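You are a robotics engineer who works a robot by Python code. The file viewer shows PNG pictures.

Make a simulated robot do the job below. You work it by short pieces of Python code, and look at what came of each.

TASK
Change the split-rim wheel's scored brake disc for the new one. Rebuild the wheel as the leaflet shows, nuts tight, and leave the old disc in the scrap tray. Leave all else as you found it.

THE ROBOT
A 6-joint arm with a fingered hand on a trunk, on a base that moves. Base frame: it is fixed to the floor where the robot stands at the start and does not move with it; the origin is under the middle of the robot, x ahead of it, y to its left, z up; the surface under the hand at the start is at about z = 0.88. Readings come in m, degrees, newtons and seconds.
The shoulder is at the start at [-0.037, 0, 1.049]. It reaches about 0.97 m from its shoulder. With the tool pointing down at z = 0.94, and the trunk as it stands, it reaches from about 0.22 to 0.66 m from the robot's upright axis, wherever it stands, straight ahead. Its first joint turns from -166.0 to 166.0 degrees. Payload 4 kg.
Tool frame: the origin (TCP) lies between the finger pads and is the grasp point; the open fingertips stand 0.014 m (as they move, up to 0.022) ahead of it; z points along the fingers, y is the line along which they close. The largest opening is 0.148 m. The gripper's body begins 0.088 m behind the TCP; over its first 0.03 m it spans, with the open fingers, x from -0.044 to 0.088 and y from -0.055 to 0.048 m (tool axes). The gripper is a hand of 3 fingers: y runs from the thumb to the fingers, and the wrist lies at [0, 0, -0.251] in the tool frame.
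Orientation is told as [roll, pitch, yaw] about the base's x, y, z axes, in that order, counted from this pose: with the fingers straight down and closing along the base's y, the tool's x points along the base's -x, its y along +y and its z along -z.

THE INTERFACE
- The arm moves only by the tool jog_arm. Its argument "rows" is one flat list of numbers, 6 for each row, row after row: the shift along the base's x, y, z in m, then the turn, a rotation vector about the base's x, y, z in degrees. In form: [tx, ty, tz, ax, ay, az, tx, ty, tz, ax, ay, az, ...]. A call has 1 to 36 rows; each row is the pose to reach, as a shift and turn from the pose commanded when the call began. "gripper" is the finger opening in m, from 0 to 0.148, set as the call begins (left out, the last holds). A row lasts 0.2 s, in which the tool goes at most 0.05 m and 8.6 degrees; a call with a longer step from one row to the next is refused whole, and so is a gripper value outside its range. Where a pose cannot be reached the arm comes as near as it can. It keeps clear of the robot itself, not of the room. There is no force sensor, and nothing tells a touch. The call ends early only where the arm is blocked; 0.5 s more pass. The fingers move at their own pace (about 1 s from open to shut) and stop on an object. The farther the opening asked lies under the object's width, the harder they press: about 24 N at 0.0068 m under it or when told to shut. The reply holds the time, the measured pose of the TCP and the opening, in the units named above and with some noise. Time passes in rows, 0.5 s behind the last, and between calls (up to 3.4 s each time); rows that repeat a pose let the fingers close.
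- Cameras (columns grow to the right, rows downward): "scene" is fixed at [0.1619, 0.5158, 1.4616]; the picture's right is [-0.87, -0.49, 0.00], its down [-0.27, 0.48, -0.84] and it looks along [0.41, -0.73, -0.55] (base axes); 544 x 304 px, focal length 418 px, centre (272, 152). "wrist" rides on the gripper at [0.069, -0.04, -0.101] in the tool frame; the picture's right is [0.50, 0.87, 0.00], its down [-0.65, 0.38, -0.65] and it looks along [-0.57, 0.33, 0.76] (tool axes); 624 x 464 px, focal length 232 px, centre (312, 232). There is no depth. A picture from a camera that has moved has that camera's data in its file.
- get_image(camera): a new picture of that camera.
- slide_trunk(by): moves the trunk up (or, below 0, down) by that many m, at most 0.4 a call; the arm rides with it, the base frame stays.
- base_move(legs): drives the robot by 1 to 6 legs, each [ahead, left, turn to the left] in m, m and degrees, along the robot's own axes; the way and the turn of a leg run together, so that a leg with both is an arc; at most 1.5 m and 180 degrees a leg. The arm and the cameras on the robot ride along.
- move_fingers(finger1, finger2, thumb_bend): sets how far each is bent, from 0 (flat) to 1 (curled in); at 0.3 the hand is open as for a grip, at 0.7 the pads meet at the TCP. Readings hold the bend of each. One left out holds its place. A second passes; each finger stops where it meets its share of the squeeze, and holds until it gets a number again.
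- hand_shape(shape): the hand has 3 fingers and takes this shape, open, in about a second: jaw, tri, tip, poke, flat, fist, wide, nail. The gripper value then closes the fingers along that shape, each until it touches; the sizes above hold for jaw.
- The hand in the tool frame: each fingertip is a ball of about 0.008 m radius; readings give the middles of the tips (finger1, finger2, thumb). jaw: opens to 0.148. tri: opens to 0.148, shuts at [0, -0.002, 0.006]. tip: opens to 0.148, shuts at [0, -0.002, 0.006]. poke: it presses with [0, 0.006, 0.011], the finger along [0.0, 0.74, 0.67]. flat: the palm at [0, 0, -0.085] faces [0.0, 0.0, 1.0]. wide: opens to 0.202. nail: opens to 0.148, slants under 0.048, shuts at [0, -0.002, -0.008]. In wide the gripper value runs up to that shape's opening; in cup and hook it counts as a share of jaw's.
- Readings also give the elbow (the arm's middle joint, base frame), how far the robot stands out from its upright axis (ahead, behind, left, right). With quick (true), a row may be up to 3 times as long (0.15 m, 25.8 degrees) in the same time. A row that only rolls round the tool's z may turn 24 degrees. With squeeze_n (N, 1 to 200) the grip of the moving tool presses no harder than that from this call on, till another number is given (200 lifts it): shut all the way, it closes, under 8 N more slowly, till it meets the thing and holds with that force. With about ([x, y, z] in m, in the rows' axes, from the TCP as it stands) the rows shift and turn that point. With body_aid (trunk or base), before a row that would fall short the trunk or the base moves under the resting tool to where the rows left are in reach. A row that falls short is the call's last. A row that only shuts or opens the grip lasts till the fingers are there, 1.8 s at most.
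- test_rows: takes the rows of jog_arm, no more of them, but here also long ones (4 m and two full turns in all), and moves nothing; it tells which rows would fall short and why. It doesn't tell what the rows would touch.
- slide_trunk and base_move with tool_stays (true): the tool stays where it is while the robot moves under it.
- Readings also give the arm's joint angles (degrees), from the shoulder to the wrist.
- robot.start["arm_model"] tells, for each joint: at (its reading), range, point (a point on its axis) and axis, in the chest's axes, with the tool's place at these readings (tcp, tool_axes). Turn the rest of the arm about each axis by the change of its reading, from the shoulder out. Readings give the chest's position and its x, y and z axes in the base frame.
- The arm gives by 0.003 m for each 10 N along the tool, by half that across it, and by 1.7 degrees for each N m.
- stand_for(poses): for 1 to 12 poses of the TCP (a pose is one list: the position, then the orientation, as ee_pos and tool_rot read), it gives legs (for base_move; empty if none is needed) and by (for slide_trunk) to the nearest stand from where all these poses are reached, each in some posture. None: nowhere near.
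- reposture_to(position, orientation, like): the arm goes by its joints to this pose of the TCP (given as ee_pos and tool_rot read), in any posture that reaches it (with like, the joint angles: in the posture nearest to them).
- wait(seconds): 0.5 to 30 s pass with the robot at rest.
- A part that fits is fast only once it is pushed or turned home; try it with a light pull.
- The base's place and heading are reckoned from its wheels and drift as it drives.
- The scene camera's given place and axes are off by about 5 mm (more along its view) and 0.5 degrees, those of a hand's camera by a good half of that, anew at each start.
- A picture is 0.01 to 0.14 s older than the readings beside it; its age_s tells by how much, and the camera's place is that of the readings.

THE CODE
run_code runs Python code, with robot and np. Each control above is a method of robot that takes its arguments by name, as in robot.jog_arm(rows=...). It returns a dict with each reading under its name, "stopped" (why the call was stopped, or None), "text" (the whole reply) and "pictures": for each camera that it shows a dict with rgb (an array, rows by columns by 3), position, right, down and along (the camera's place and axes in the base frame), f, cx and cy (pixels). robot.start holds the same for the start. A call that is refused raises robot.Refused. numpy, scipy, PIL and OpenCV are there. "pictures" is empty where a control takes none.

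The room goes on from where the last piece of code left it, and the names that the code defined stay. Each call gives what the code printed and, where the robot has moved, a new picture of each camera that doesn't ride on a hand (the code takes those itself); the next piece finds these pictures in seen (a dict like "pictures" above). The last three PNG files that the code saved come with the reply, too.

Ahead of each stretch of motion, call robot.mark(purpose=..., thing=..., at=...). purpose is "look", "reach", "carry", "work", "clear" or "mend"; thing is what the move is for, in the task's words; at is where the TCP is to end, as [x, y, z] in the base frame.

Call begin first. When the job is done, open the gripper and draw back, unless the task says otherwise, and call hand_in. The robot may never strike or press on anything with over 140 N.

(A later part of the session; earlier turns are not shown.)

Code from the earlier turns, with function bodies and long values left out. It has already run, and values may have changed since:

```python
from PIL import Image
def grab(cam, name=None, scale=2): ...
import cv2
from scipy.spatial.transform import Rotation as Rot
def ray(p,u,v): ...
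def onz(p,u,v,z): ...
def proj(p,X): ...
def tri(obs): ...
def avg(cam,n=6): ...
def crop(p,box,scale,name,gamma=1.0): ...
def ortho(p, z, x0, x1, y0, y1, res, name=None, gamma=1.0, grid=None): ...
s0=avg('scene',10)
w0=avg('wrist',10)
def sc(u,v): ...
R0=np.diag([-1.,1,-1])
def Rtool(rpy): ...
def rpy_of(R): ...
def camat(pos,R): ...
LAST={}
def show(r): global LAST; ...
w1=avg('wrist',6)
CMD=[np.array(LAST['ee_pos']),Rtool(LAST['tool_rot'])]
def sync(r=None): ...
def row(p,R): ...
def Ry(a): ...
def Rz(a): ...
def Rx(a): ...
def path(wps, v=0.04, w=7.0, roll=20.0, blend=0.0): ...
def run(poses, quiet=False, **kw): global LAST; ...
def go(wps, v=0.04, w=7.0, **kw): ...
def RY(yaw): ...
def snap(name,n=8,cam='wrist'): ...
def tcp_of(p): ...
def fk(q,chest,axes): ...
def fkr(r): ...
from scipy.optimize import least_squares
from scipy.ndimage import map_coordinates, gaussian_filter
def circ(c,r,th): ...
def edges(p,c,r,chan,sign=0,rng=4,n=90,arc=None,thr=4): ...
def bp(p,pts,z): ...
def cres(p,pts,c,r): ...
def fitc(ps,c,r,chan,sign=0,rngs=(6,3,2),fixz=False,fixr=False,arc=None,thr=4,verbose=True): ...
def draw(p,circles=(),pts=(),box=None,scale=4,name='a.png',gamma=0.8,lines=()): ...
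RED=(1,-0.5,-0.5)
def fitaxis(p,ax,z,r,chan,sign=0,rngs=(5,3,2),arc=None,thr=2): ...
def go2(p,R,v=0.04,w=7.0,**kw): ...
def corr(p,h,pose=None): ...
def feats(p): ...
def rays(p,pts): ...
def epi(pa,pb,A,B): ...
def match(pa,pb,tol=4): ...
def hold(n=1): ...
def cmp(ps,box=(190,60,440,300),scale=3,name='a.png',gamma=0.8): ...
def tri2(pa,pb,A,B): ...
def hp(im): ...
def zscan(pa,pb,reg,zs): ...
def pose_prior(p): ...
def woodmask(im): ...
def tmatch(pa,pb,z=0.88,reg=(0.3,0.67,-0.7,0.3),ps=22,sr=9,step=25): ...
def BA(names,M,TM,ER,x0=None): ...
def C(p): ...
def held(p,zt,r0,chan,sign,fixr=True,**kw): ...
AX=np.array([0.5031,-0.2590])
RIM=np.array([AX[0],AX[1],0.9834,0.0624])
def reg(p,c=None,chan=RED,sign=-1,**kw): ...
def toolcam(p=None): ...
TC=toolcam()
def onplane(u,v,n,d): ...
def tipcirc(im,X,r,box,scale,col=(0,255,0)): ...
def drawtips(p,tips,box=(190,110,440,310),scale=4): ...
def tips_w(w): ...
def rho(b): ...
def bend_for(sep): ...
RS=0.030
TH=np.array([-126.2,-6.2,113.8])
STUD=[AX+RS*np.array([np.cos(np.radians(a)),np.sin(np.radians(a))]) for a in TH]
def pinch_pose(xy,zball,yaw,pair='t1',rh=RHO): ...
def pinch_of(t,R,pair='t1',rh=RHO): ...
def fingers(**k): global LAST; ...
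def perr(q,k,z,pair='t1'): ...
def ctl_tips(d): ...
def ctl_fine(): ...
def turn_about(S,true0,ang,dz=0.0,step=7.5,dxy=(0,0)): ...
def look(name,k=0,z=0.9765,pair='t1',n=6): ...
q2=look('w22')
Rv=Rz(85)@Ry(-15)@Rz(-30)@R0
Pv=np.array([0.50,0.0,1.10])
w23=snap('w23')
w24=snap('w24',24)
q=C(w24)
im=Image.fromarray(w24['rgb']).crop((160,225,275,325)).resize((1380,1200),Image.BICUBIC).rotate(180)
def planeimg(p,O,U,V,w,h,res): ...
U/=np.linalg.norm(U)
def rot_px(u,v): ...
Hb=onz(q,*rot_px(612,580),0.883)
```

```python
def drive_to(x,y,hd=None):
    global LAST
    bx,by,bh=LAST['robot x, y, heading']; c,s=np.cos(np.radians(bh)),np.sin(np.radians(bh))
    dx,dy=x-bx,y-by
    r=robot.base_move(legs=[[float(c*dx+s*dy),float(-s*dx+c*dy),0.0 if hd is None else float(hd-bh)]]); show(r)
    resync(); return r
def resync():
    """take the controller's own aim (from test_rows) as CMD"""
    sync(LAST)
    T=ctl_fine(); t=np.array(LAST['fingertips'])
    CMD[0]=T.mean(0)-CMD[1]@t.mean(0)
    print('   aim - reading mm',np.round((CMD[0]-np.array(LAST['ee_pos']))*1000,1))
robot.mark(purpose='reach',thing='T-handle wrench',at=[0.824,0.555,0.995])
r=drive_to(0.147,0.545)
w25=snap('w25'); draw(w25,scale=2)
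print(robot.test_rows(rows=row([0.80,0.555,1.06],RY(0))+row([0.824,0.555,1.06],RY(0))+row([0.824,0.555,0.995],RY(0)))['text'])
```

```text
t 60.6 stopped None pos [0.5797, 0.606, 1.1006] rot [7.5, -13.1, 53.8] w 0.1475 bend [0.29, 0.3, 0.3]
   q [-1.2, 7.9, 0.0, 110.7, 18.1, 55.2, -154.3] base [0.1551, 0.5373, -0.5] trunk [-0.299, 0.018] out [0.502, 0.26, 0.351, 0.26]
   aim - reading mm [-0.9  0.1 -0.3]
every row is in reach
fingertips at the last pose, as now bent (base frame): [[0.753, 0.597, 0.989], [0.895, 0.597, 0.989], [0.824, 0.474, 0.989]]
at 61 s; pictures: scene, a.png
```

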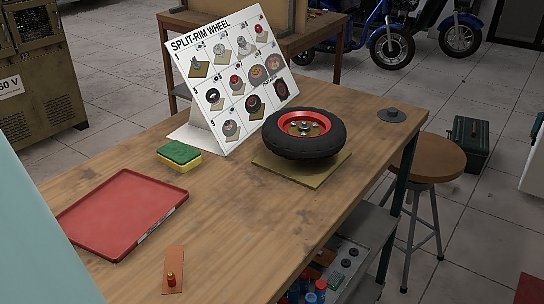

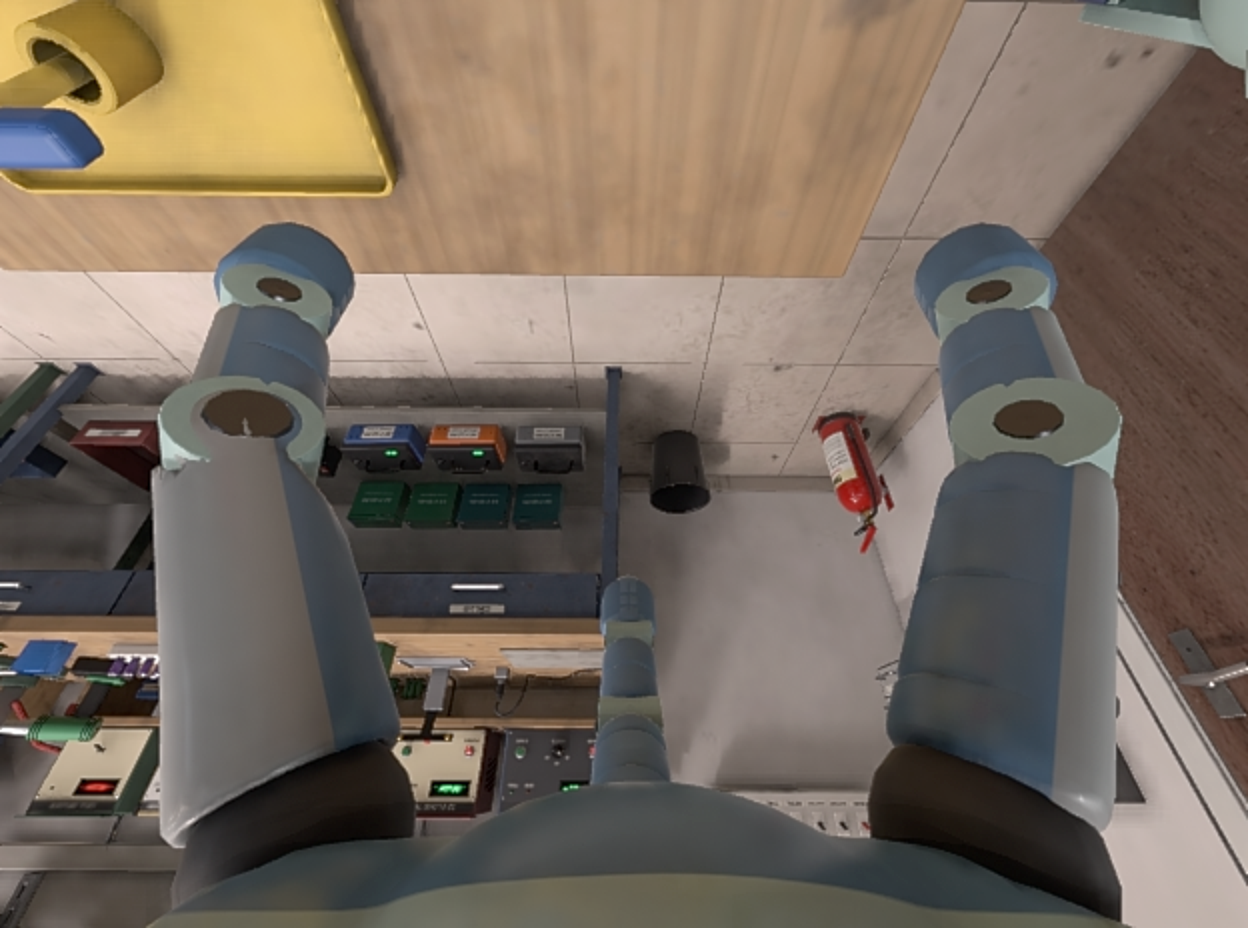

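```python
q=C(w25); print('corner',onz(q,845/2,276/2,0.88),'holder top',onz(q,64/2,68/2,0.922))
robot.mark(purpose='reach',thing='T-handle wrench',at=[0.824,0.555,0.995])
r=go([([0.80,0.555,1.07],RY(0),0.035),([0.822,0.555,1.045],RY(0),0.015)],gripper=0.075)
w26=snap('w26',12); draw(w26,scale=2)
```

```text
corner [0.43551808 0.71616503 0.88      ] holder top [0.8211241  0.55249429 0.922     ]
t 63.4 stopped None pos [0.8224, 0.5556, 1.0451] rot [0.1, 0.2, -0.1] w 0.0739 bend [0.5, 0.5, 0.5]
   q [-2.1, 51.6, 0.0, 43.1, -0.1, 79.7, -88.3] base [0.1551, 0.5375, -0.5] trunk [-0.299, 0.018] out [0.737, 0.26, 0.352, 0.26]
   err mm [0.4 0.6 0.1] deg [ 0.1  0.2 -0.1] w 0.0739
at 63 s; pictures: scene, a.png
```

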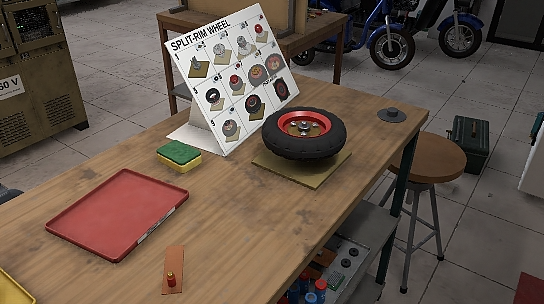

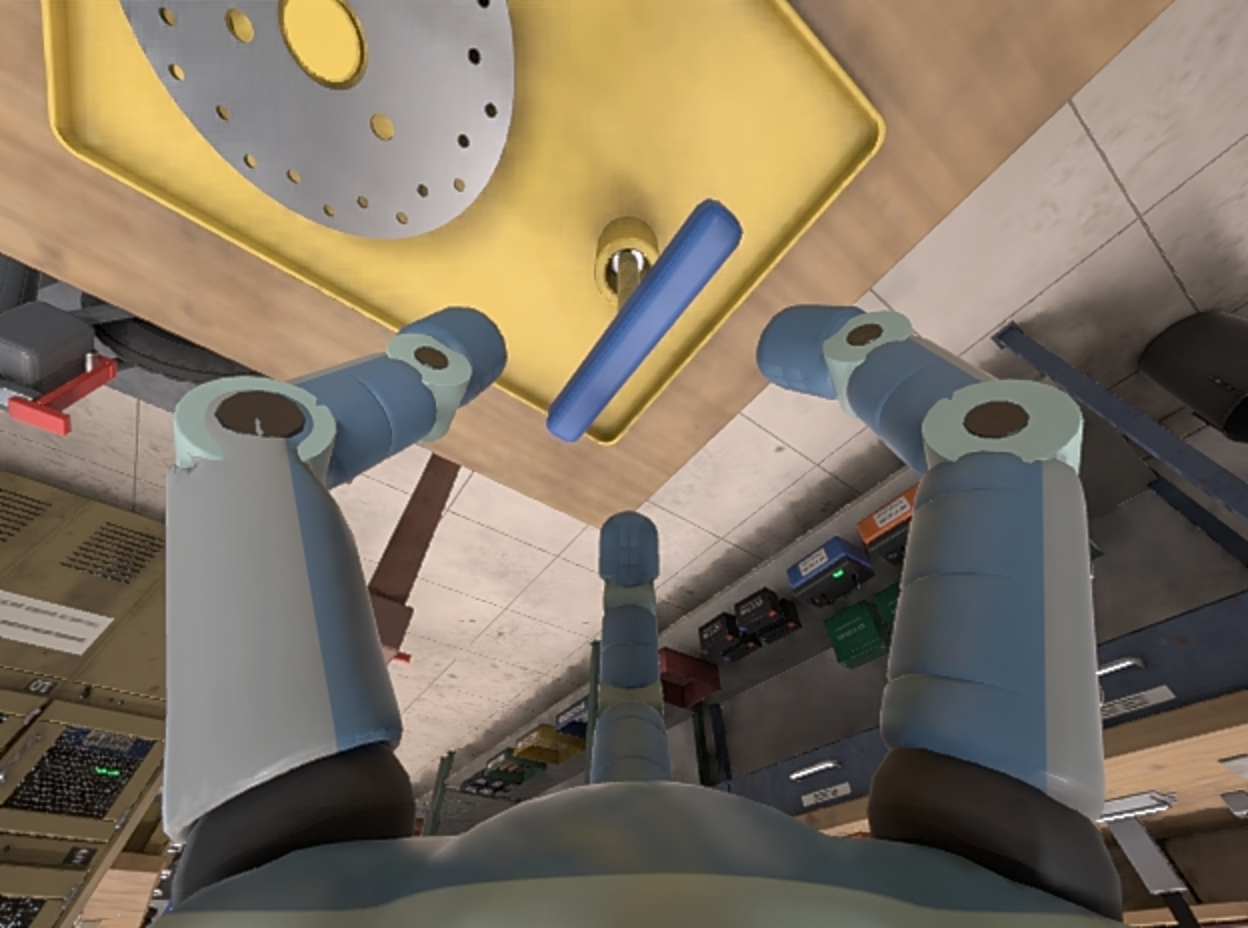

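```python
from scipy.spatial import ConvexHull
def contour_sub(img,level,box):
    from skimage import measure
    return None
def subcontour(g,level,seed,up=6):
    G=cv2.resize(g.astype(np.float32),None,fx=up,fy=up,interpolation=cv2.INTER_CUBIC)
    m=(G>level).astype(np.uint8); n,lab=cv2.connectedComponents(m); k=lab[int(seed[1]*up),int(seed[0]*up)]
    cs,_=cv2.findContours((lab==k).astype(np.uint8),cv2.RETR_EXTERNAL,cv2.CHAIN_APPROX_NONE); c=max(cs,key=len)[:,0,:]
    c=(c+0.5)/up; ok=(c[:,0]>1)&(c[:,1]>1)&(c[:,0]<g.shape[1]-1)&(c[:,1]<g.shape[0]-1)
    return c[ok][::4]
def hulldist(P2,pts):
    h=ConvexHull(P2); return (pts@h.equations[:,:2].T+h.equations[:,2]).max(1)
def barpts(x):
    c=x[:3]; yaw,L,rw,rh,ch=x[3:8]; e=np.array([np.cos(yaw),np.sin(yaw),0]); f=np.array([-e[1],e[0],0]); th=np.linspace(0,2*np.pi,32,endpoint=False); P=[]
    for s,k in ((-L,ch),(-L+ch,0),(L-ch,0),(L,ch)):
        P.append(c+s*e+np.outer(np.cos(th),f)*(rw-k)+np.outer(np.sin(th),[0,0,1])*(rh-k))
    return np.vstack(P)
def blue(p): f=p['rgb'].astype(float); return (f[...,2]-f[...,0])/(f.sum(2)+30)
qa,qb=C(w25),C(w26)
ca=subcontour(blue(w25),-0.02,(20,70)); cb=subcontour(blue(w26),0.0,(325,158))
def f(x): return np.r_[hulldist(proj(qa,barpts(x)),ca),hulldist(proj(qb,barpts(x)),cb)]
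s=least_squares(f,[0.823,0.555,0.99,0,0.055,0.009,0.009,0.003],loss='cauchy',f_scale=0.5,x_scale=[1e-3,1e-3,1e-3,1e-2,1e-3,1e-3,1e-3,1e-3]); xb=s.x
print(np.round(xb,4),np.degrees(xb[3]),np.median(np.abs(s.fun)))
YEL=(1,1,-1)
a=draw(qb,pts=[xb[:3],[xb[0],xb[1],0.922],[xb[0],xb[1],0.883]],box=(260,85,390,230),scale=7,name=None)
for uv in (cb-[260,85])*7: cv2.circle(a,tuple(uv.astype(int)),1,(255,0,0),-1)
Image.fromarray(a).save('a.png')
a=draw(qa,pts=[xb[:3],[xb[0],xb[1],0.922],[xb[0],xb[1],0.883]],box=(0,0,110,100),scale=9,name=None)
Image.fromarray(a).save('b.png')
print(tri([(qa,64/2,68/2),(qb,626/2,273/2)]))
```

```text
[ 0.8187  0.5543  0.9901 -0.092   0.0495  0.0081  0.009   0.0032] -5.271236708922505 0.22787157065567953
(array([0.8180053 , 0.55227778, 0.92522622]), [array([0.4, 0.6]), array([-0.4, -0.2])])
at 63 s; pictures: a.png, b.png
```

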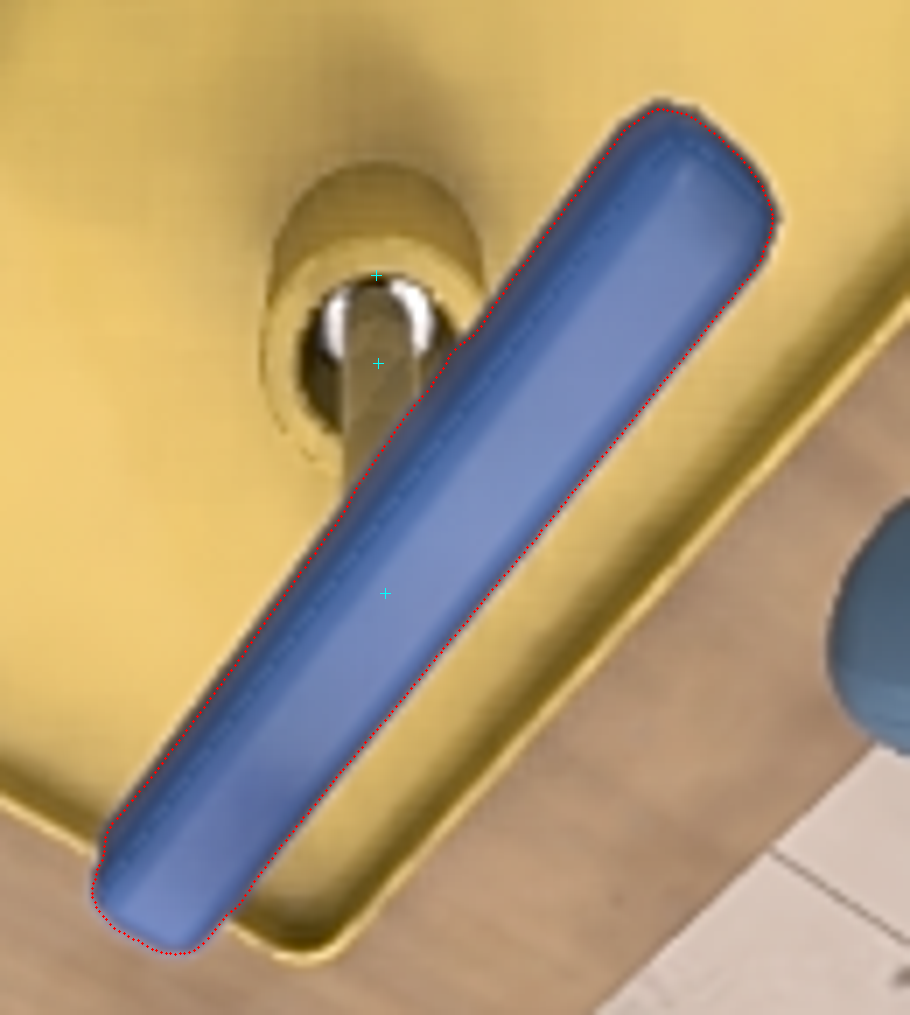

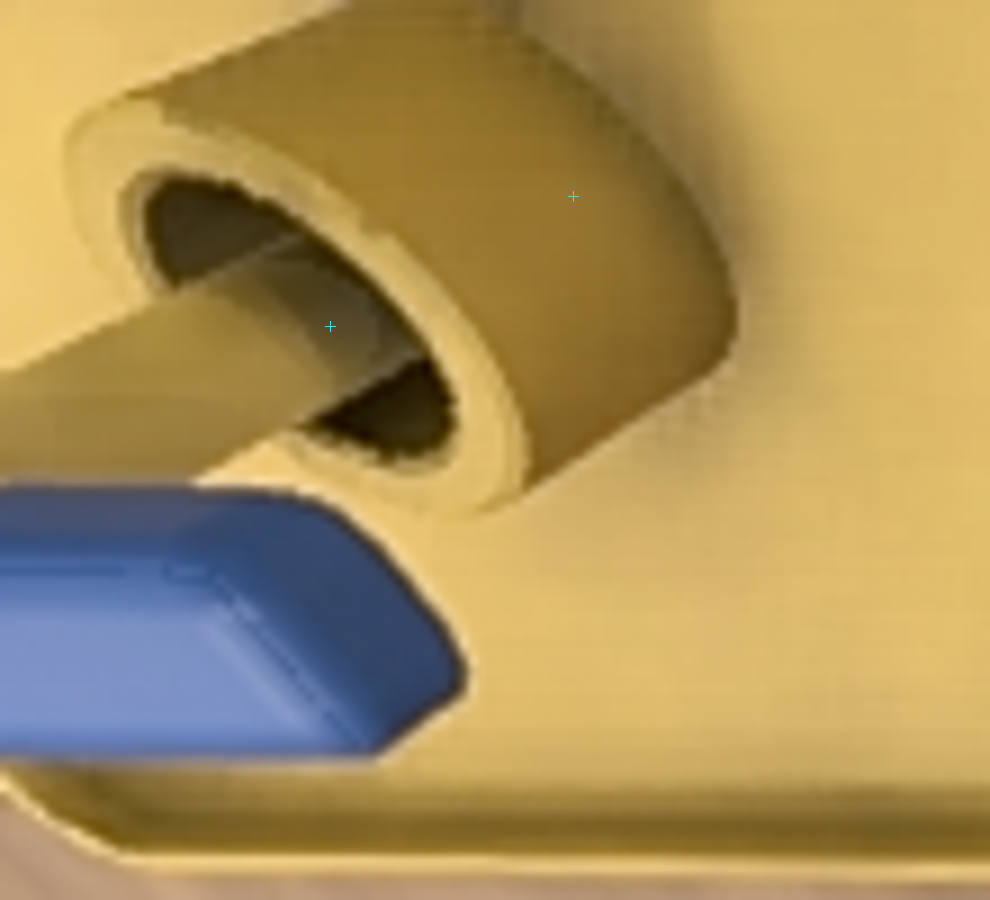

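```python
def sph(n=60):
    i=np.arange(n)+0.5; ph=np.arccos(1-2*i/n); th=np.pi*(1+5**.5)*i; return np.stack([np.cos(th)*np.sin(ph),np.sin(th)*np.sin(ph),np.cos(ph)],-1)
SP=sph(150)
def boxpts(c,Rm,L,a,b,r):
    P=np.array([[i*(L-r),j*(a-r),k*(b-r)] for i in (-1,1) for j in (-1,1) for k in (-1,1)])
    return c+(P[:,None]+r*SP[None]).reshape(-1,3)@Rm.T
ca=subcontour(blue(w25),-0.06,(20,70)); cb=subcontour(blue(w26),-0.06,(325,158))
def f(x):
    P=boxpts(x[:3],Rz(x[3]),*x[4:]); return np.r_[hulldist(proj(qa,P),ca),hulldist(proj(qb,P),cb)]
s=least_squares(f,[0.8187,0.5543,0.99,-5,0.05,0.008,0.008,0.003],loss='cauchy',f_scale=0.4,x_scale=[1e-3,1e-3,1e-3,1,1e-3,1e-3,1e-3,1e-3]); xb=s.x
print(np.round(xb,4),np.median(np.abs(s.fun)))
b_of=lambda r_:0.7-(r_-0.008)/0.185
fingers(finger1=b_of(0.0375),finger2=b_of(0.0375),thumb_bend=b_of(0.021))
WY=xb[3]
r=go([([xb[0],xb[1],1.018],RY(WY),0.008)])
w27=snap('w27',12); qc=C(w27)
cc=subcontour(blue(w27),-0.06,proj(qc,xb[:3]+[-0.03,0.003,0]))
draw(qc,pts=[xb[:3],[xb[0],xb[1],0.925]],box=(200,60,440,300),scale=5)
```

```text
[ 0.8192  0.5543  0.9897 -5.2082  0.0503  0.0078  0.0079  0.0053] 0.20685485769081424
  fingers None [0.54, 0.54, 0.63] [[32.7, 18.9, 5.6], [-32.2, 18.6, 5.5], [-0.1, -20.7, 5.7]] [0.8223, 0.5557, 1.0454]
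t 65.5 stopped None pos [0.8192, 0.554, 1.0192] rot [0.1, 0.2, -5.3] w 0.0366 bend [0.54, 0.54, 0.63]
   q [-1.9, 51.6, 0.0, 47.5, 0.0, 75.2, -83.4] base [0.1551, 0.5375, -0.5] trunk [-0.299, 0.018] out [0.733, 0.26, 0.352, 0.26]
   err mm [-0.  -0.3  1.2] deg [ 0.1  0.2 -0.1] w 0.0366
at 66 s; pictures: scene, a.png
```

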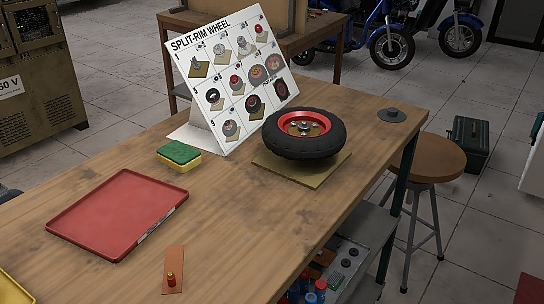

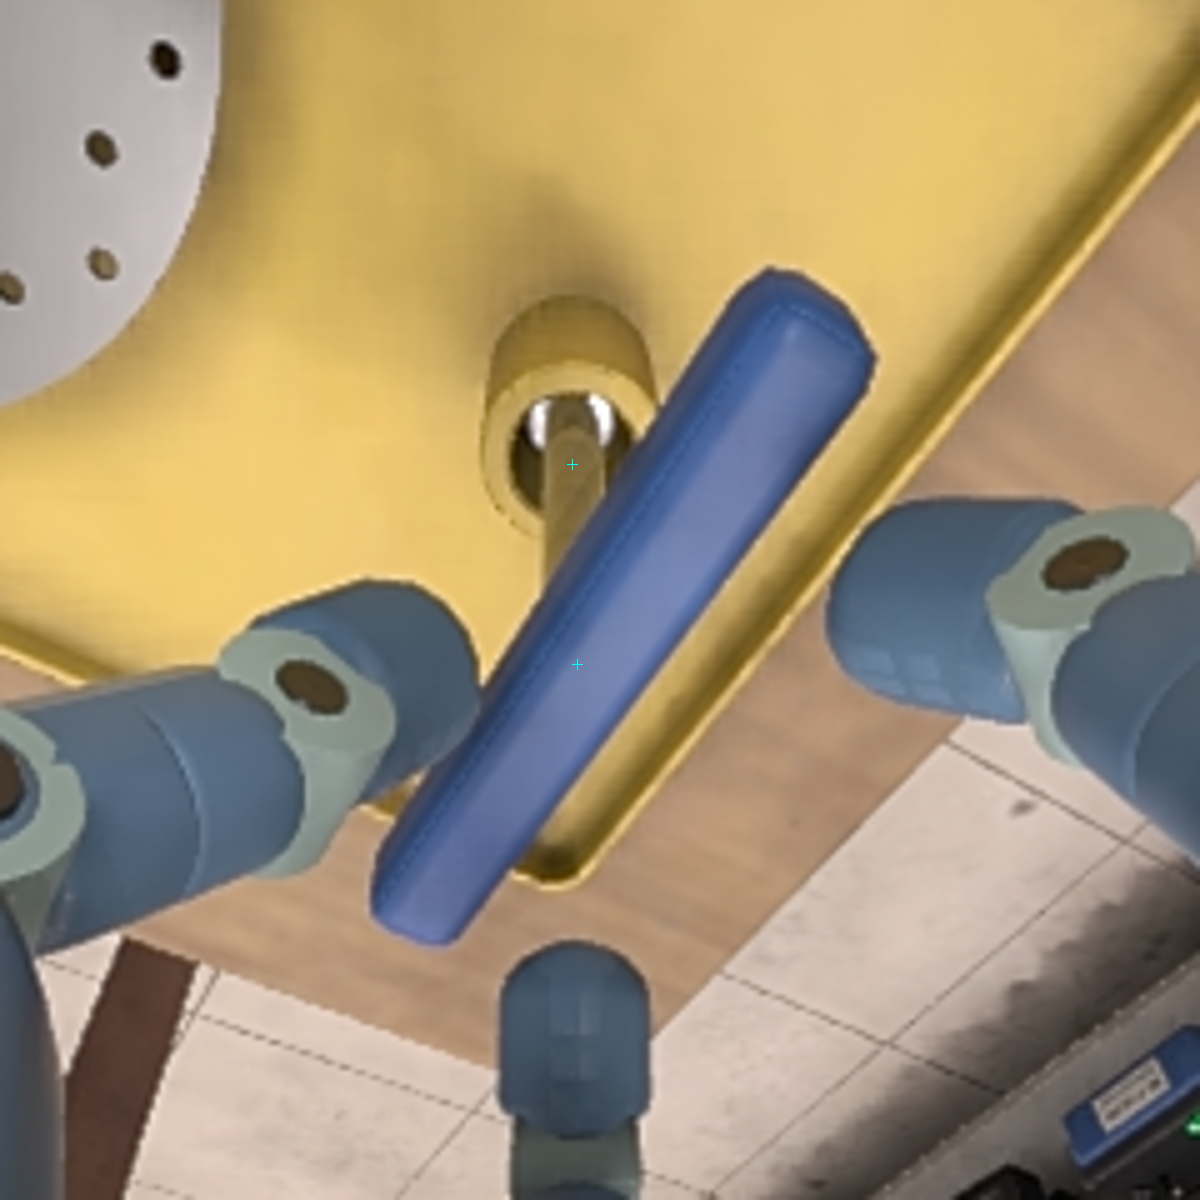

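```python
def hull_edges(p,P2,g,sign,rng,thr,step=1.5):
    h=ConvexHull(P2); V=P2[h.vertices]; V=np.vstack([V,V[:1]]); seg=np.diff(V,axis=0); L=np.linalg.norm(seg,axis=1); cum=np.r_[0,np.cumsum(L)]
    s=np.arange(-rng,rng+0.01,0.1); pts=[]; cen=V.mean(0)
    for a in np.arange(0,cum[-1],step):
        i=min(np.searchsorted(cum,a,side='right')-1,len(L)-1); x=V[i]+seg[i]*(a-cum[i])/L[i]; nn=np.array([seg[i,1],-seg[i,0]])/L[i]; nn*=np.sign(nn@(x-cen))
        qq=x[None]+s[:,None]*nn[None]
        if qq.min()<2 or qq[:,0].max()>g.shape[1]-2 or qq[:,1].max()>g.shape[0]-2: continue
        val=map_coordinates(g,[qq[:,1]-0.5,qq[:,0]-0.5],order=1); d=np.gradient(gaussian_filter(val,4),0.1); d=np.abs(d) if sign==0 else d*sign
        j=np.argmax(d)
        if d[j]>thr and 3<j<len(s)-4: pts.append(qq[j])
    return np.array(pts)
def fithull(p,model,x0,g,sign,thr,rngs=(5,3,2),xs=None,prior=None,keep=None):
    x=np.array(x0,float); g=gaussian_filter(g,0.5)
    for rng in rngs:
        e=hull_edges(p,proj(p,model(x)),g,sign,rng,thr)
        if keep is not None: e=e[keep(e)]
        fn=lambda y:np.r_[hulldist(proj(p,model(y)),e),prior(y) if prior else []]
        s=least_squares(fn,x,loss='cauchy',f_scale=0.35,x_scale=xs if xs is not None else 1.0); x=s.x
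    return x,e,np.median(np.abs(s.fun))
def BmR(p): f=p['rgb'].astype(float); return f[...,2]-f[...,0]
tc=toolcam(w27)
x,e,res=fithull(tc,lambda y:boxpts(y[:3]*1e-3,Rz(y[3]),0.0503,0.008,0.008,0.005),[0,0,29,0],BmR(w27),-1,8)
print('bar in tool frame',np.round(x,2),len(e),res, 'world',pose_prior(w27)[0]+pose_prior(w27)[1]@x[:3]*1e-3)
```

```text
bar in tool frame [-0.    0.27 29.94  0.32] 218 0.10758057032896318 world [0.81964693 0.55457035 0.9886246 ]
at 66 s; pictures: none, as the robot has not moved
```

```python
r=go([(CMD[0]+[0,0.0002,-0.0236],Rz(-0.3)@CMD[1],0.006)],quiet=True)
w28=snap('w28')
def barfit(p,x0=(0,0,6,0),verbose=True):
    x,e,res=fithull(toolcam(p),lambda y:boxpts(y[:3]*1e-3,Rz(y[3]),0.0503,0.008,0.008,0.005),x0,BmR(p),-1,8,rngs=(4,3,2))
    if verbose: print('bar in tool',np.round(x,2),len(e),round(res,2))
    return x
barfit(w28)
fingers(finger1=0.7,finger2=0.7,thumb_bend=0.7)
w29=snap('w29'); barfit(w29); print(LAST['ee_pos'],CMD[0])
cmp([w28,w29],box=(210,90,430,310),scale=3.6)
```

```text
err mm [-1.4  0.8 -1.1] deg [ 0.1  0.1 -0.2] w 0.0366
bar in tool [ 0.16 -0.02  4.21 -0.19] 259 0.2
  fingers None [0.56, 0.57, 0.7] [[23.2, 18.4, 11.9], [-23.1, 17.4, 12.5], [-0.3, -8.7, 6.5]] [0.8179, 0.5558, 0.9935]
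bar in tool [0.58 1.89 3.71 1.7 ] 100 0.07
[0.8179, 0.5558, 0.9935] [0.81923287 0.55453948 0.9944    ]
at 68 s; pictures: scene, a.png
```

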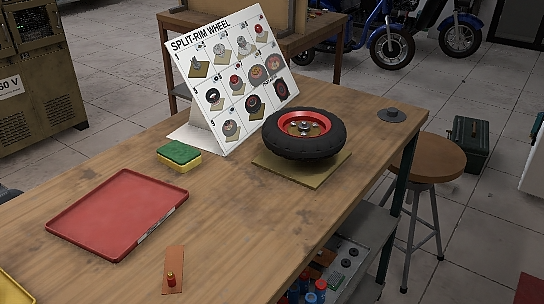

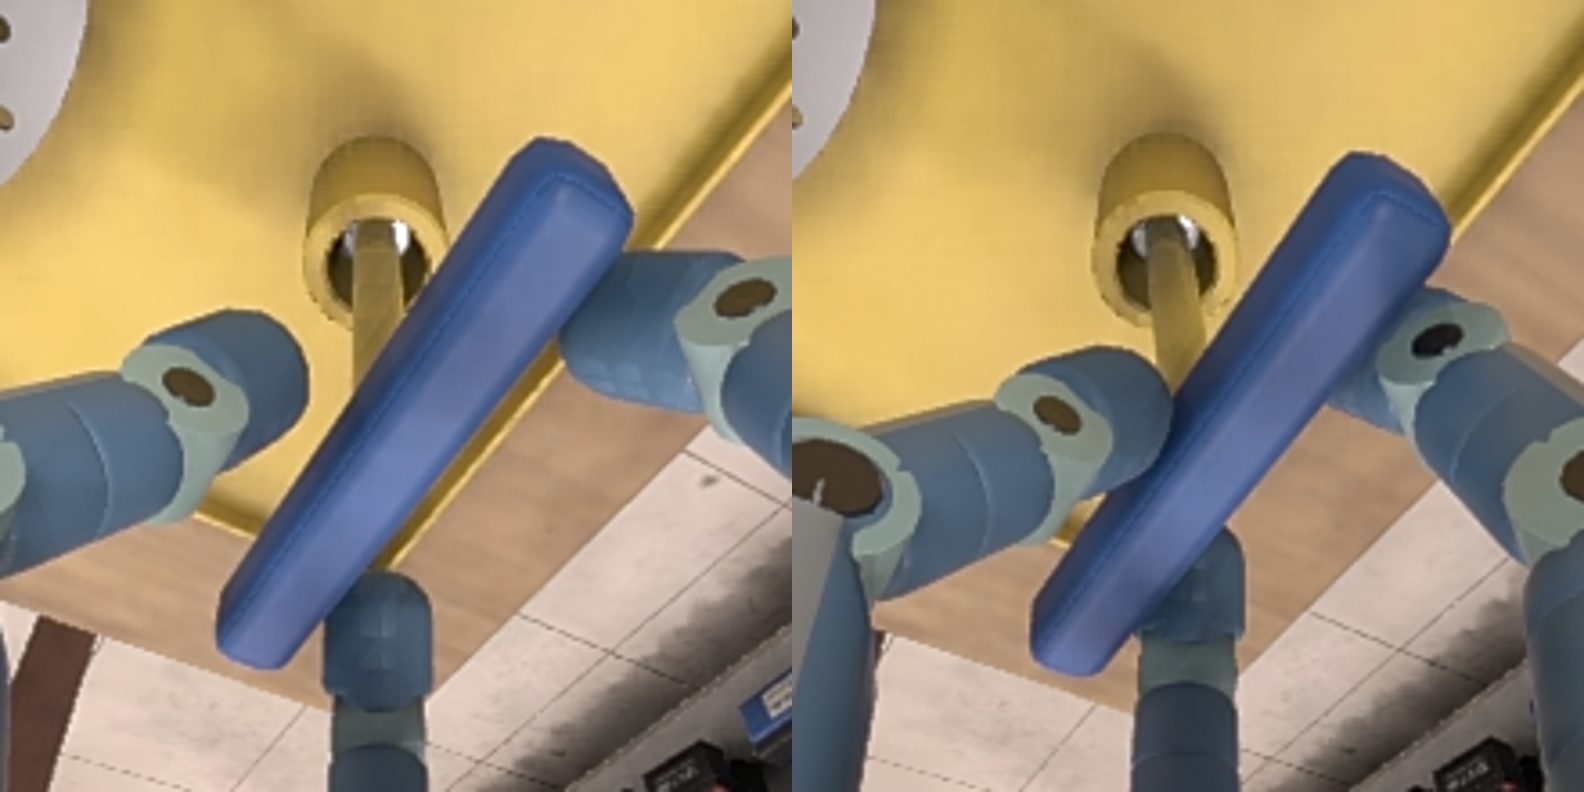

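```python
HOLDER=np.array([0.8192,0.5535]); BASE_TRAY=list(LAST['robot x, y, heading'])
robot.mark(purpose='carry',thing='T-handle wrench',at=[0.819,0.555,1.055])
r=go([(CMD[0]+[0,0,0.02],CMD[1],0.007),(CMD[0]+[0,0,0.06],CMD[1],0.014)]); print(r['fingertips'])
w30=snap('w30',12); barfit(w30,(0,5,5,0))
draw(w30,box=(210,70,430,310),scale=5)
```

```text
t 69.6 stopped None pos [0.818, 0.5537, 1.055] rot [0.1, 0.2, -5.7] w 0.0212 bend [0.56, 0.56, 0.69]
   q [-2.0, 50.4, 0.0, 43.8, 0.0, 80.1, -82.8] base [0.1551, 0.5375, -0.5] trunk [-0.299, 0.018] out [0.72, 0.26, 0.352, 0.26]
   err mm [-1.2 -0.8  0.6] deg [ 0.1  0.2 -0.2] w 0.0212
[[0.0239, 0.0181, 0.0129], [-0.0231, 0.0174, 0.0125], [0.0005, -0.008, 0.005]]
bar in tool [ 1.3   2.91 -1.29 -0.67] 180 0.1
at 70 s; pictures: scene, a.png
```

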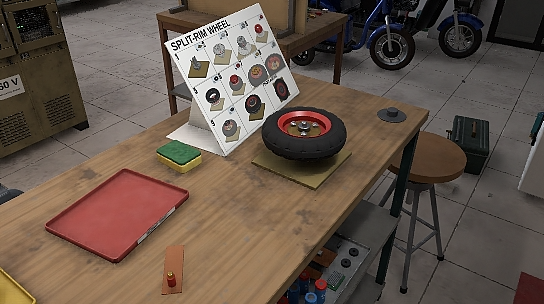

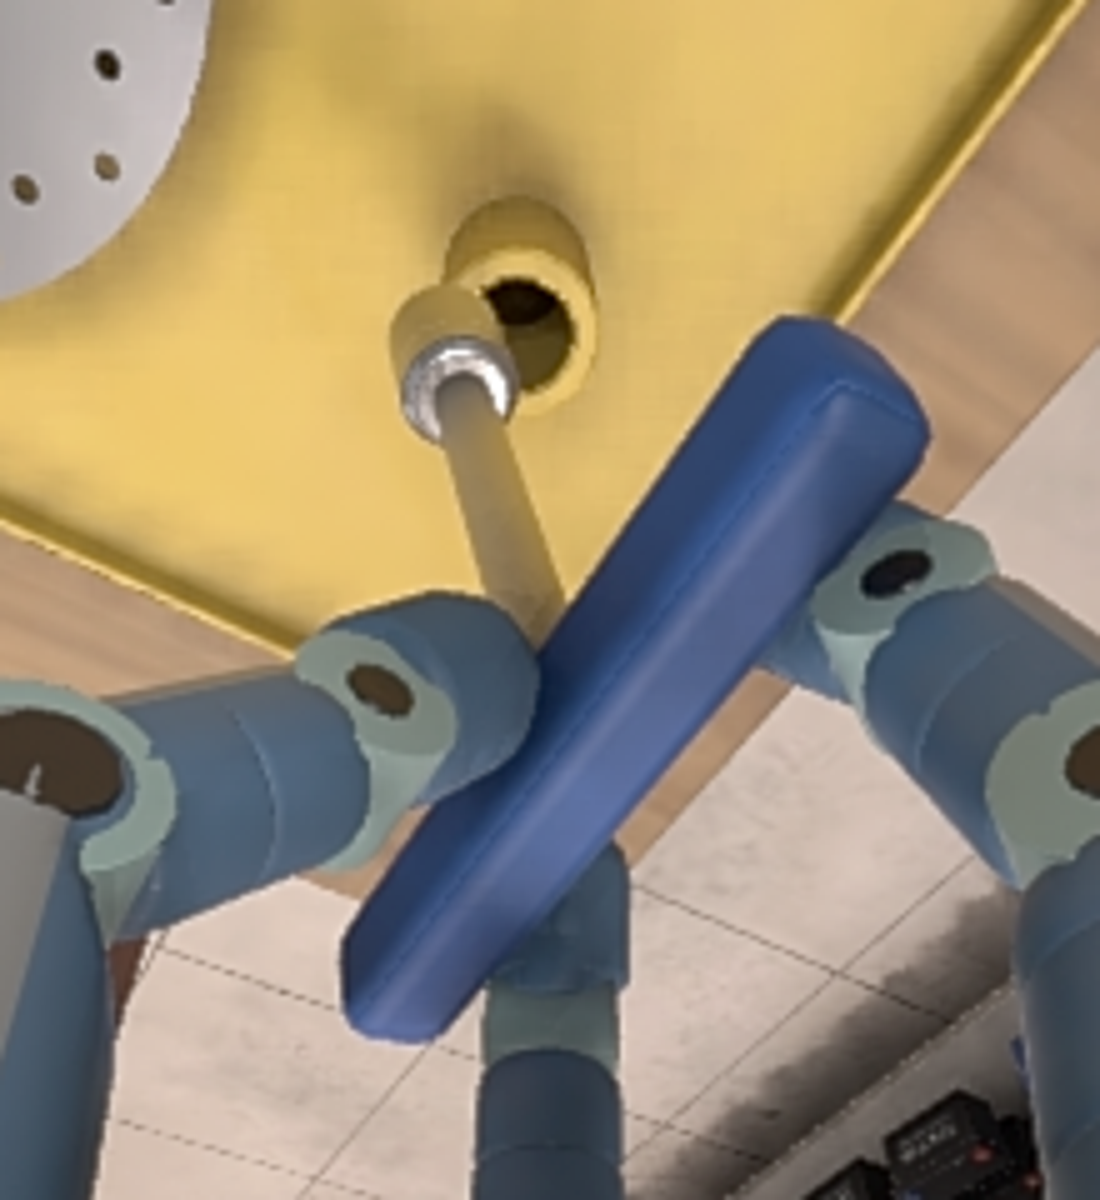

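```python
def yawpath(p1,yaw0,yaw1,v=0.04,w=8.4,Rpre=np.eye(3),Rpost=None,ease=False):
    p0=CMD[0].copy(); p1=np.array(p1,float); n=int(np.ceil(max(np.linalg.norm(p1-p0)/v,abs(yaw1-yaw0)/w,1)))
    R_=CMD[1].copy()
    return [(p0+(p1-p0)*i/n, Rz((yaw1-yaw0)*i/n)@R_) for i in range(1,n+1)]
robot.mark(purpose='carry',thing='T-handle wrench',at=[0.49,-0.285,1.125])
ps=yawpath([0.575,0.335,1.125],-5.5,-265)
print(robot.test_rows(rows=sum([row(*x) for x in ps],[]))['text'][:200])
r=run(ps); print(r['fingertips'])
w31=snap('w31',12)
r=drive_to(0.075,-0.072,0.0)
w32=snap('w32',12); s32=snap('s32',12,cam='scene')
cmp([w31,w32],box=(190,50,450,330),scale=3)
draw(s32,box=(240,20,370,150),scale=8,name='b.png')
```

```text
would fall short: row 22, 23, 24, 25, 26, 27, 28, 29, 30, 31 (row 22: joint 6 at its end (1 is at the shoulder); short by 0.005 m and 103.0 degrees; another posture of the arm reaches the last pose; w
t 76.2 stopped None pos [0.5745, 0.3358, 1.1249] rot [0.1, -0.1, 94.7] w 0.021 bend [0.56, 0.57, 0.69]
   q [25.6, 12.8, 0.0, 98.4, 2.8, 63.8, 148.1] base [0.1551, 0.5375, -0.5] trunk [-0.299, 0.018] out [0.487, 0.26, 0.352, 0.287]
   err mm [-0.5  0.8 -0.1] deg [ 0.1  0.1 -0.3] w 0.021
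[[0.0239, 0.0181, 0.0129], [-0.0231, 0.0174, 0.0125], [-0.0007, -0.0068, 0.0051]]
t 81.8 stopped None pos [0.4982, -0.2546, 1.1253] rot [0.2, -0.1, 95.8] w 0.021 bend [0.56, 0.57, 0.69]
   q [25.5, 12.8, 0.0, 98.3, 2.7, 63.8, 147.9] base [0.0755, -0.0617, 0.4] trunk [-0.299, 0.018] out [0.487, 0.26, 0.351, 0.288]
   aim - reading mm [ 0.4 -0.8  0. ]
at 82 s; pictures: scene, a.png, b.png
```

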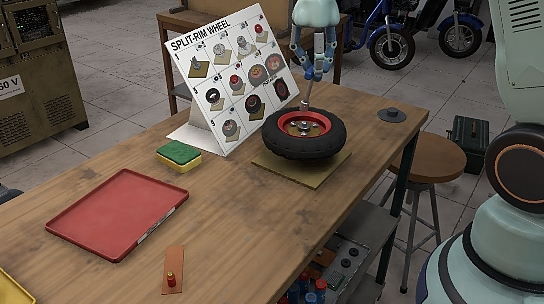

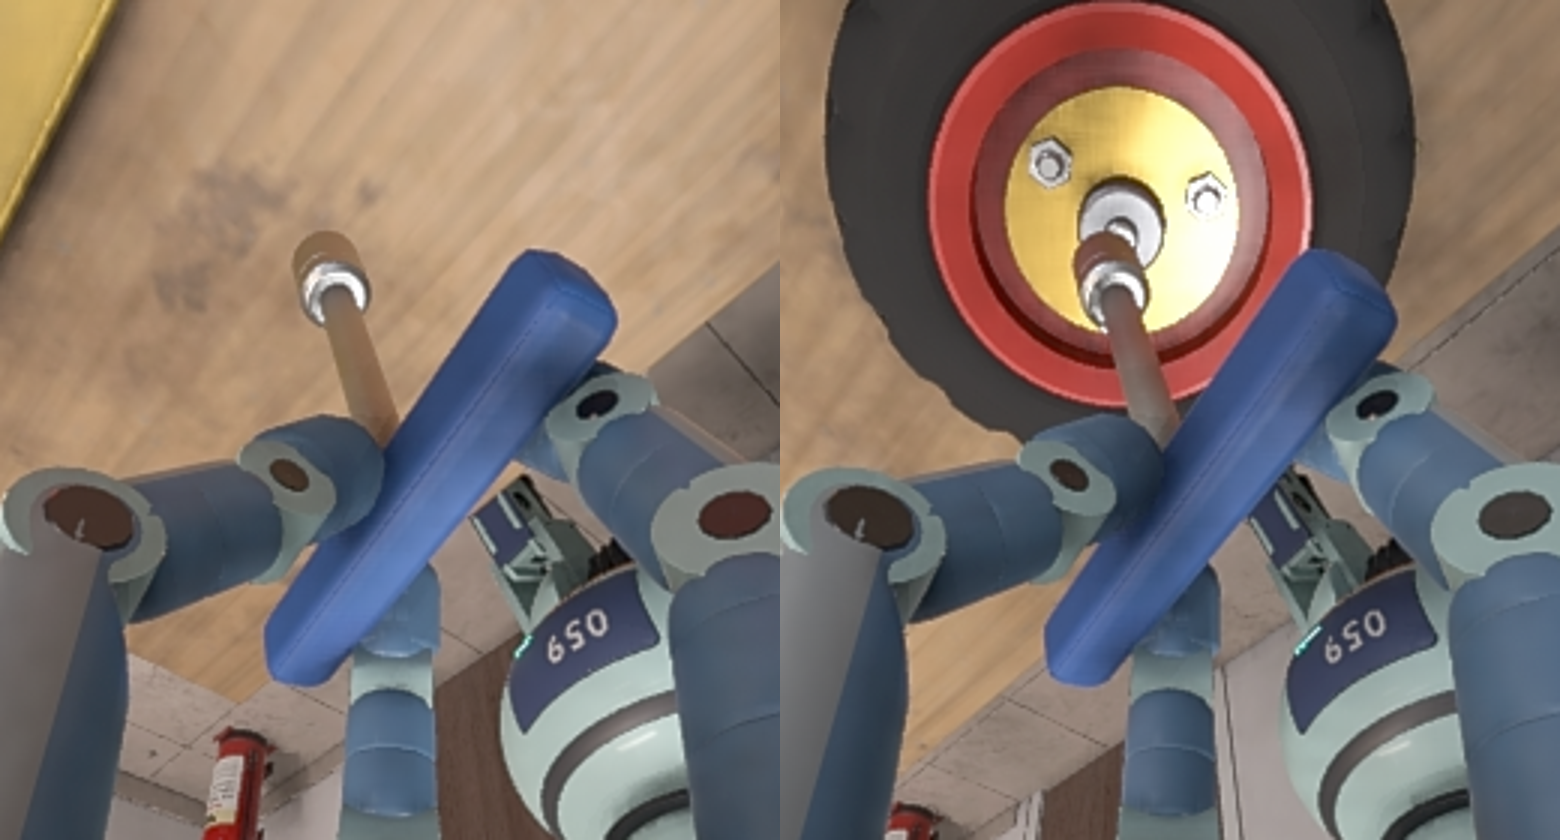

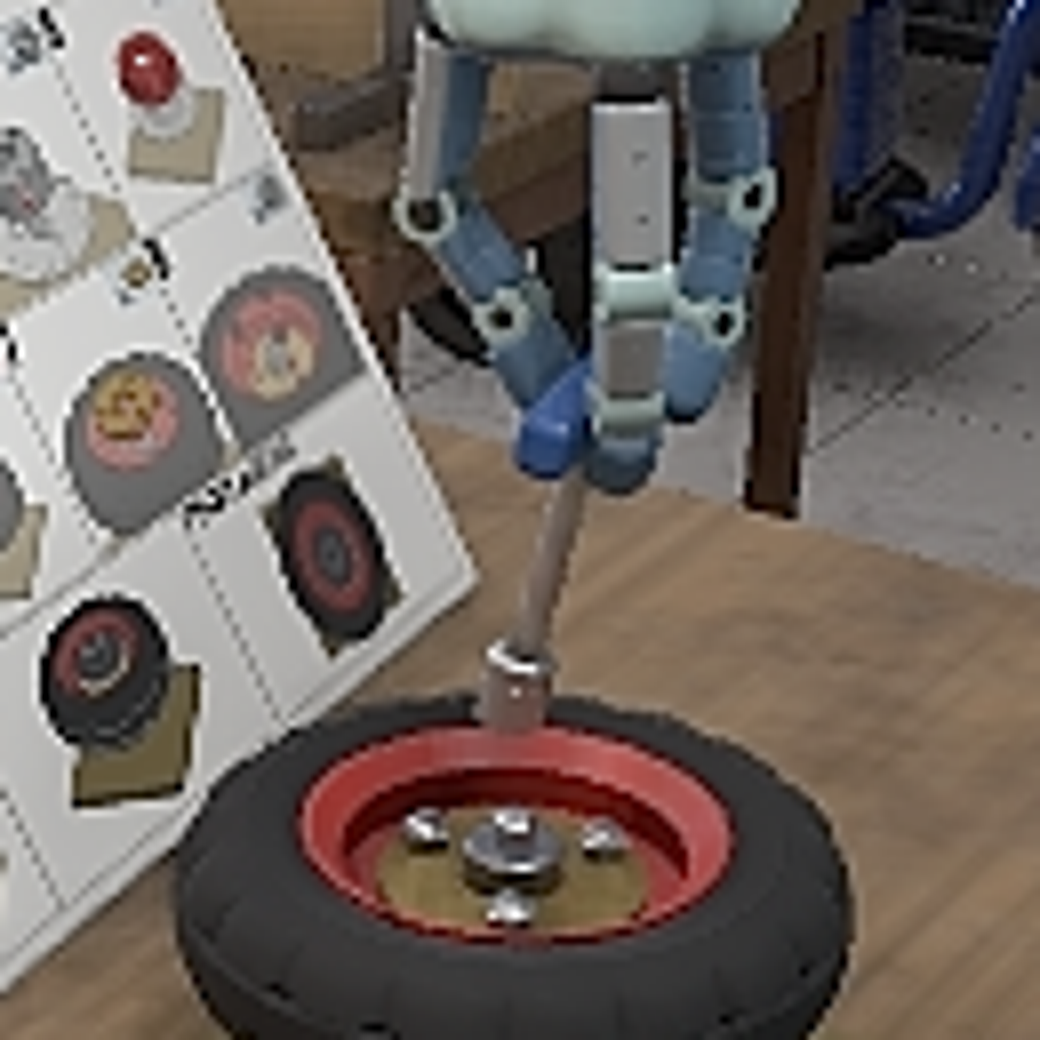

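```python
q=C(w32); xr,_=fitc([q],(0.503,-0.259,0.9834),0.0624,RED,-1,fixr=True,rngs=(14,8,4,2))
for uv in [((1049-780)/3+190,163/3+50),((1206-780)/3+190,195/3+50)]:
    P=onz(q,*uv,0.9735+xr[2]-0.9834); print(np.round(P,4),np.hypot(*(P[:2]-xr[:2])),np.degrees(np.arctan2(*(P[:2]-xr[:2])[::-1])))
TH32=np.linspace(0,2*np.pi,40,endpoint=False)
def cyl(c,Rm,z0,z1,r0,r1=None):
    r1=r0 if r1 is None else r1
    ring=lambda z,r:np.stack([r*np.cos(TH32),r*np.sin(TH32),np.full_like(TH32,z)],-1)
    return c+np.vstack([ring(z0,r0),ring(z1,r1)])@Rm.T
WG=dict(L=0.0503,a=0.008,b=0.008,r=0.005,rs=0.005,rk=0.0105,z0=0.082,z1=0.105)
def wparts(y,G=None):
    G=G or WG; c=np.array(y[:3])*1e-3; Rm=Rot.from_rotvec(y[3:6],degrees=True).as_matrix()
    return boxpts(c,Rm,G['L'],G['a'],G['b'],G['r']),cyl(c,Rm,0.008,G['z0'],G['rs']),cyl(c,Rm,G['z0'],G['z1'],G['rk'])
def drawparts(p,parts,box,scale,name='a.png',gamma=0.8,im=None):
    im=draw(p,box=box,scale=scale,name=None,gamma=gamma) if im is None else im
    for P in parts:
        P2=(proj(p,P)-box[:2])*scale-0.5; h=ConvexHull(P2)
        cv2.polylines(im,[np.round(P2[h.vertices]*16).astype(np.int32)],True,(0,255,0),1,cv2.LINE_AA,4)
    if name: Image.fromarray(im).save(name)
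    return im
tc=toolcam(w31)
xbar,e,res=fithull(tc,lambda y:wparts(y)[0],[1,5,1,14,0,0],BmR(w31),-1,5,prior=lambda y:[(y[3]-14)/3])
print(np.round(xbar,2),len(e),res)
drawparts(tc,wparts(xbar),(255,110,415,290),6)
```

```text
circle [ 0.5086 -0.2524  0.984   0.0624] n [77] med res px 0.1
[ 0.5392 -0.2557  0.9741] 0.03078293894585725 -6.249031995009051
[ 0.4923 -0.278   0.9741] 0.030365855467857174 -122.4718816039515
[ 0.84  4.72  2.27 16.32  1.52 -1.99] 235 0.20096583541976543
at 82 s; pictures: a.png
```

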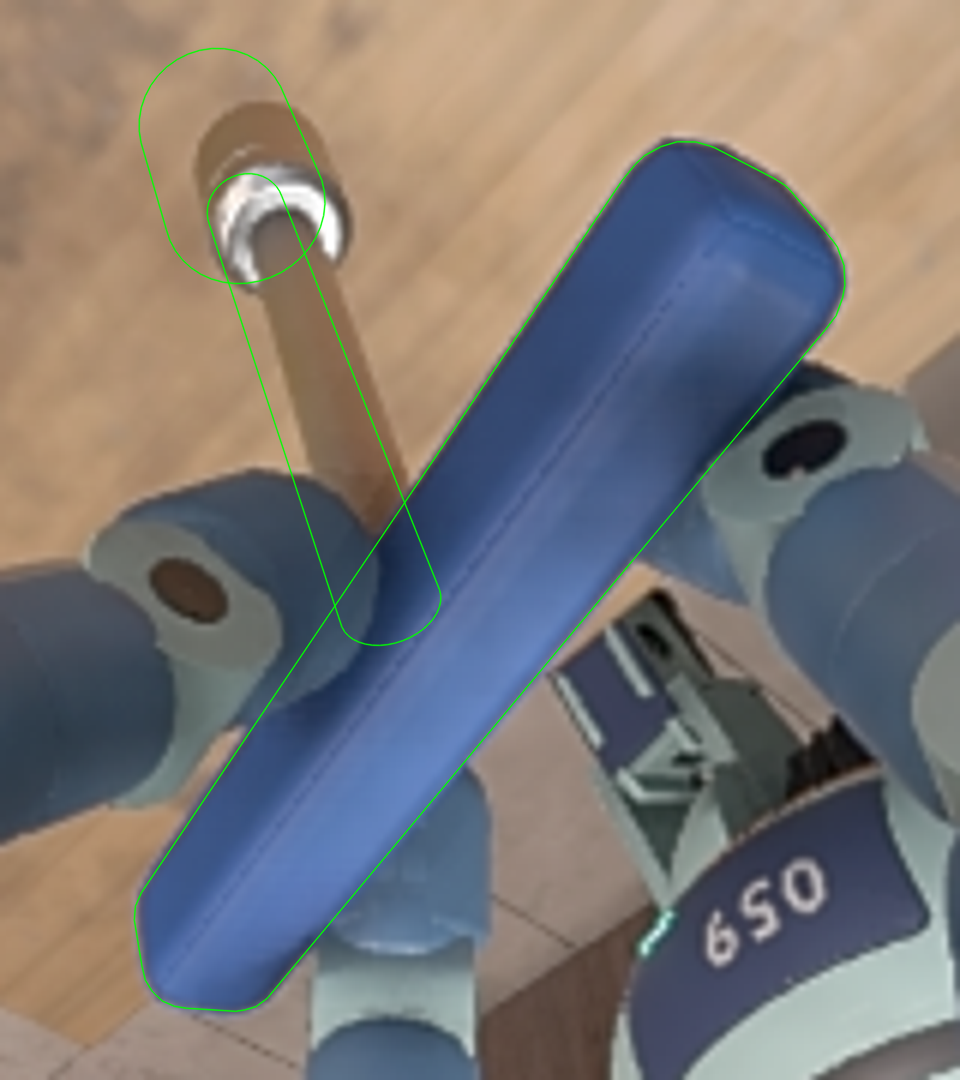

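```python
def setwheel(xy,z=None,th0=None):
    global AX,RIM,STUD,TH
    AX=np.array(xy[:2]); RIM=np.array([AX[0],AX[1],RIM[2] if z is None else z,0.0624])
    if th0 is not None: TH=np.array([th0,th0+120,th0+240])
    STUD=[AX+RS*np.array([np.cos(np.radians(a)),np.sin(np.radians(a))]) for a in TH]
AX0=AX.copy(); TH0=TH.copy()
setwheel(xr,None,-124.6)
def scenecal(p,d=None):
    x,_=fitc([p],(0.523,-0.273,0.9834),0.0624,RED,-1,fixr=True,fixz=True,rngs=(8,4,2),verbose=False)
    qq=dict(p); 
    # turn the camera so that the rim's centre falls where it is
    a=x[:3]-p['position']; b=RIM[:3]-p['position']; Rr=Rot.align_vectors([b/np.linalg.norm(b)],[a/np.linalg.norm(a)])[0].as_matrix()
    for k in ('right','down','along'): qq[k]=Rr@p[k]
    return qq
sc32=scenecal(s32); t32,R32=pose_prior(w32)
def intool(p,t,R):
    d=dict(p); d['position']=R.T@(p['position']-t)
    for k in ('right','down','along'): d[k]=R.T@p[k]
    return d
st=intool(sc32,t32,R32)
# socket top in the holder, wrench upright
for p,uv,zb in ((w28,(314.4,156.1),4.2),(w27,(314.4,145.0),29.9)):
    o,d=ray(TC,*uv); t=-(o[:2]@d[:2])/(d[:2]@d[:2]); print('socket top below bar',(o+t*d)*1000-[0,0,zb])
print(tri([(TC,255+282/6,110+228/6),(st,240+521/8,20+660/8)]))
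print(tri([(TC,255+261/6,110+165/6),(st,240+510/8,20+722/8)]))
```

```text
socket top below bar [-0.09705907 -0.15965575 83.16265303]
socket top below bar [-0.02236798 -0.0366415  82.22609775]
(array([-0.00005831, -0.01219107,  0.0892257 ]), [array([-0.3, -0.1]), array([ 0.1, -0. ])])
(array([-0.00028279, -0.01540773,  0.10929485]), [array([0.7, 0.1]), array([-0.3, -0. ])])
at 82 s; pictures: none, as the robot has not moved
```

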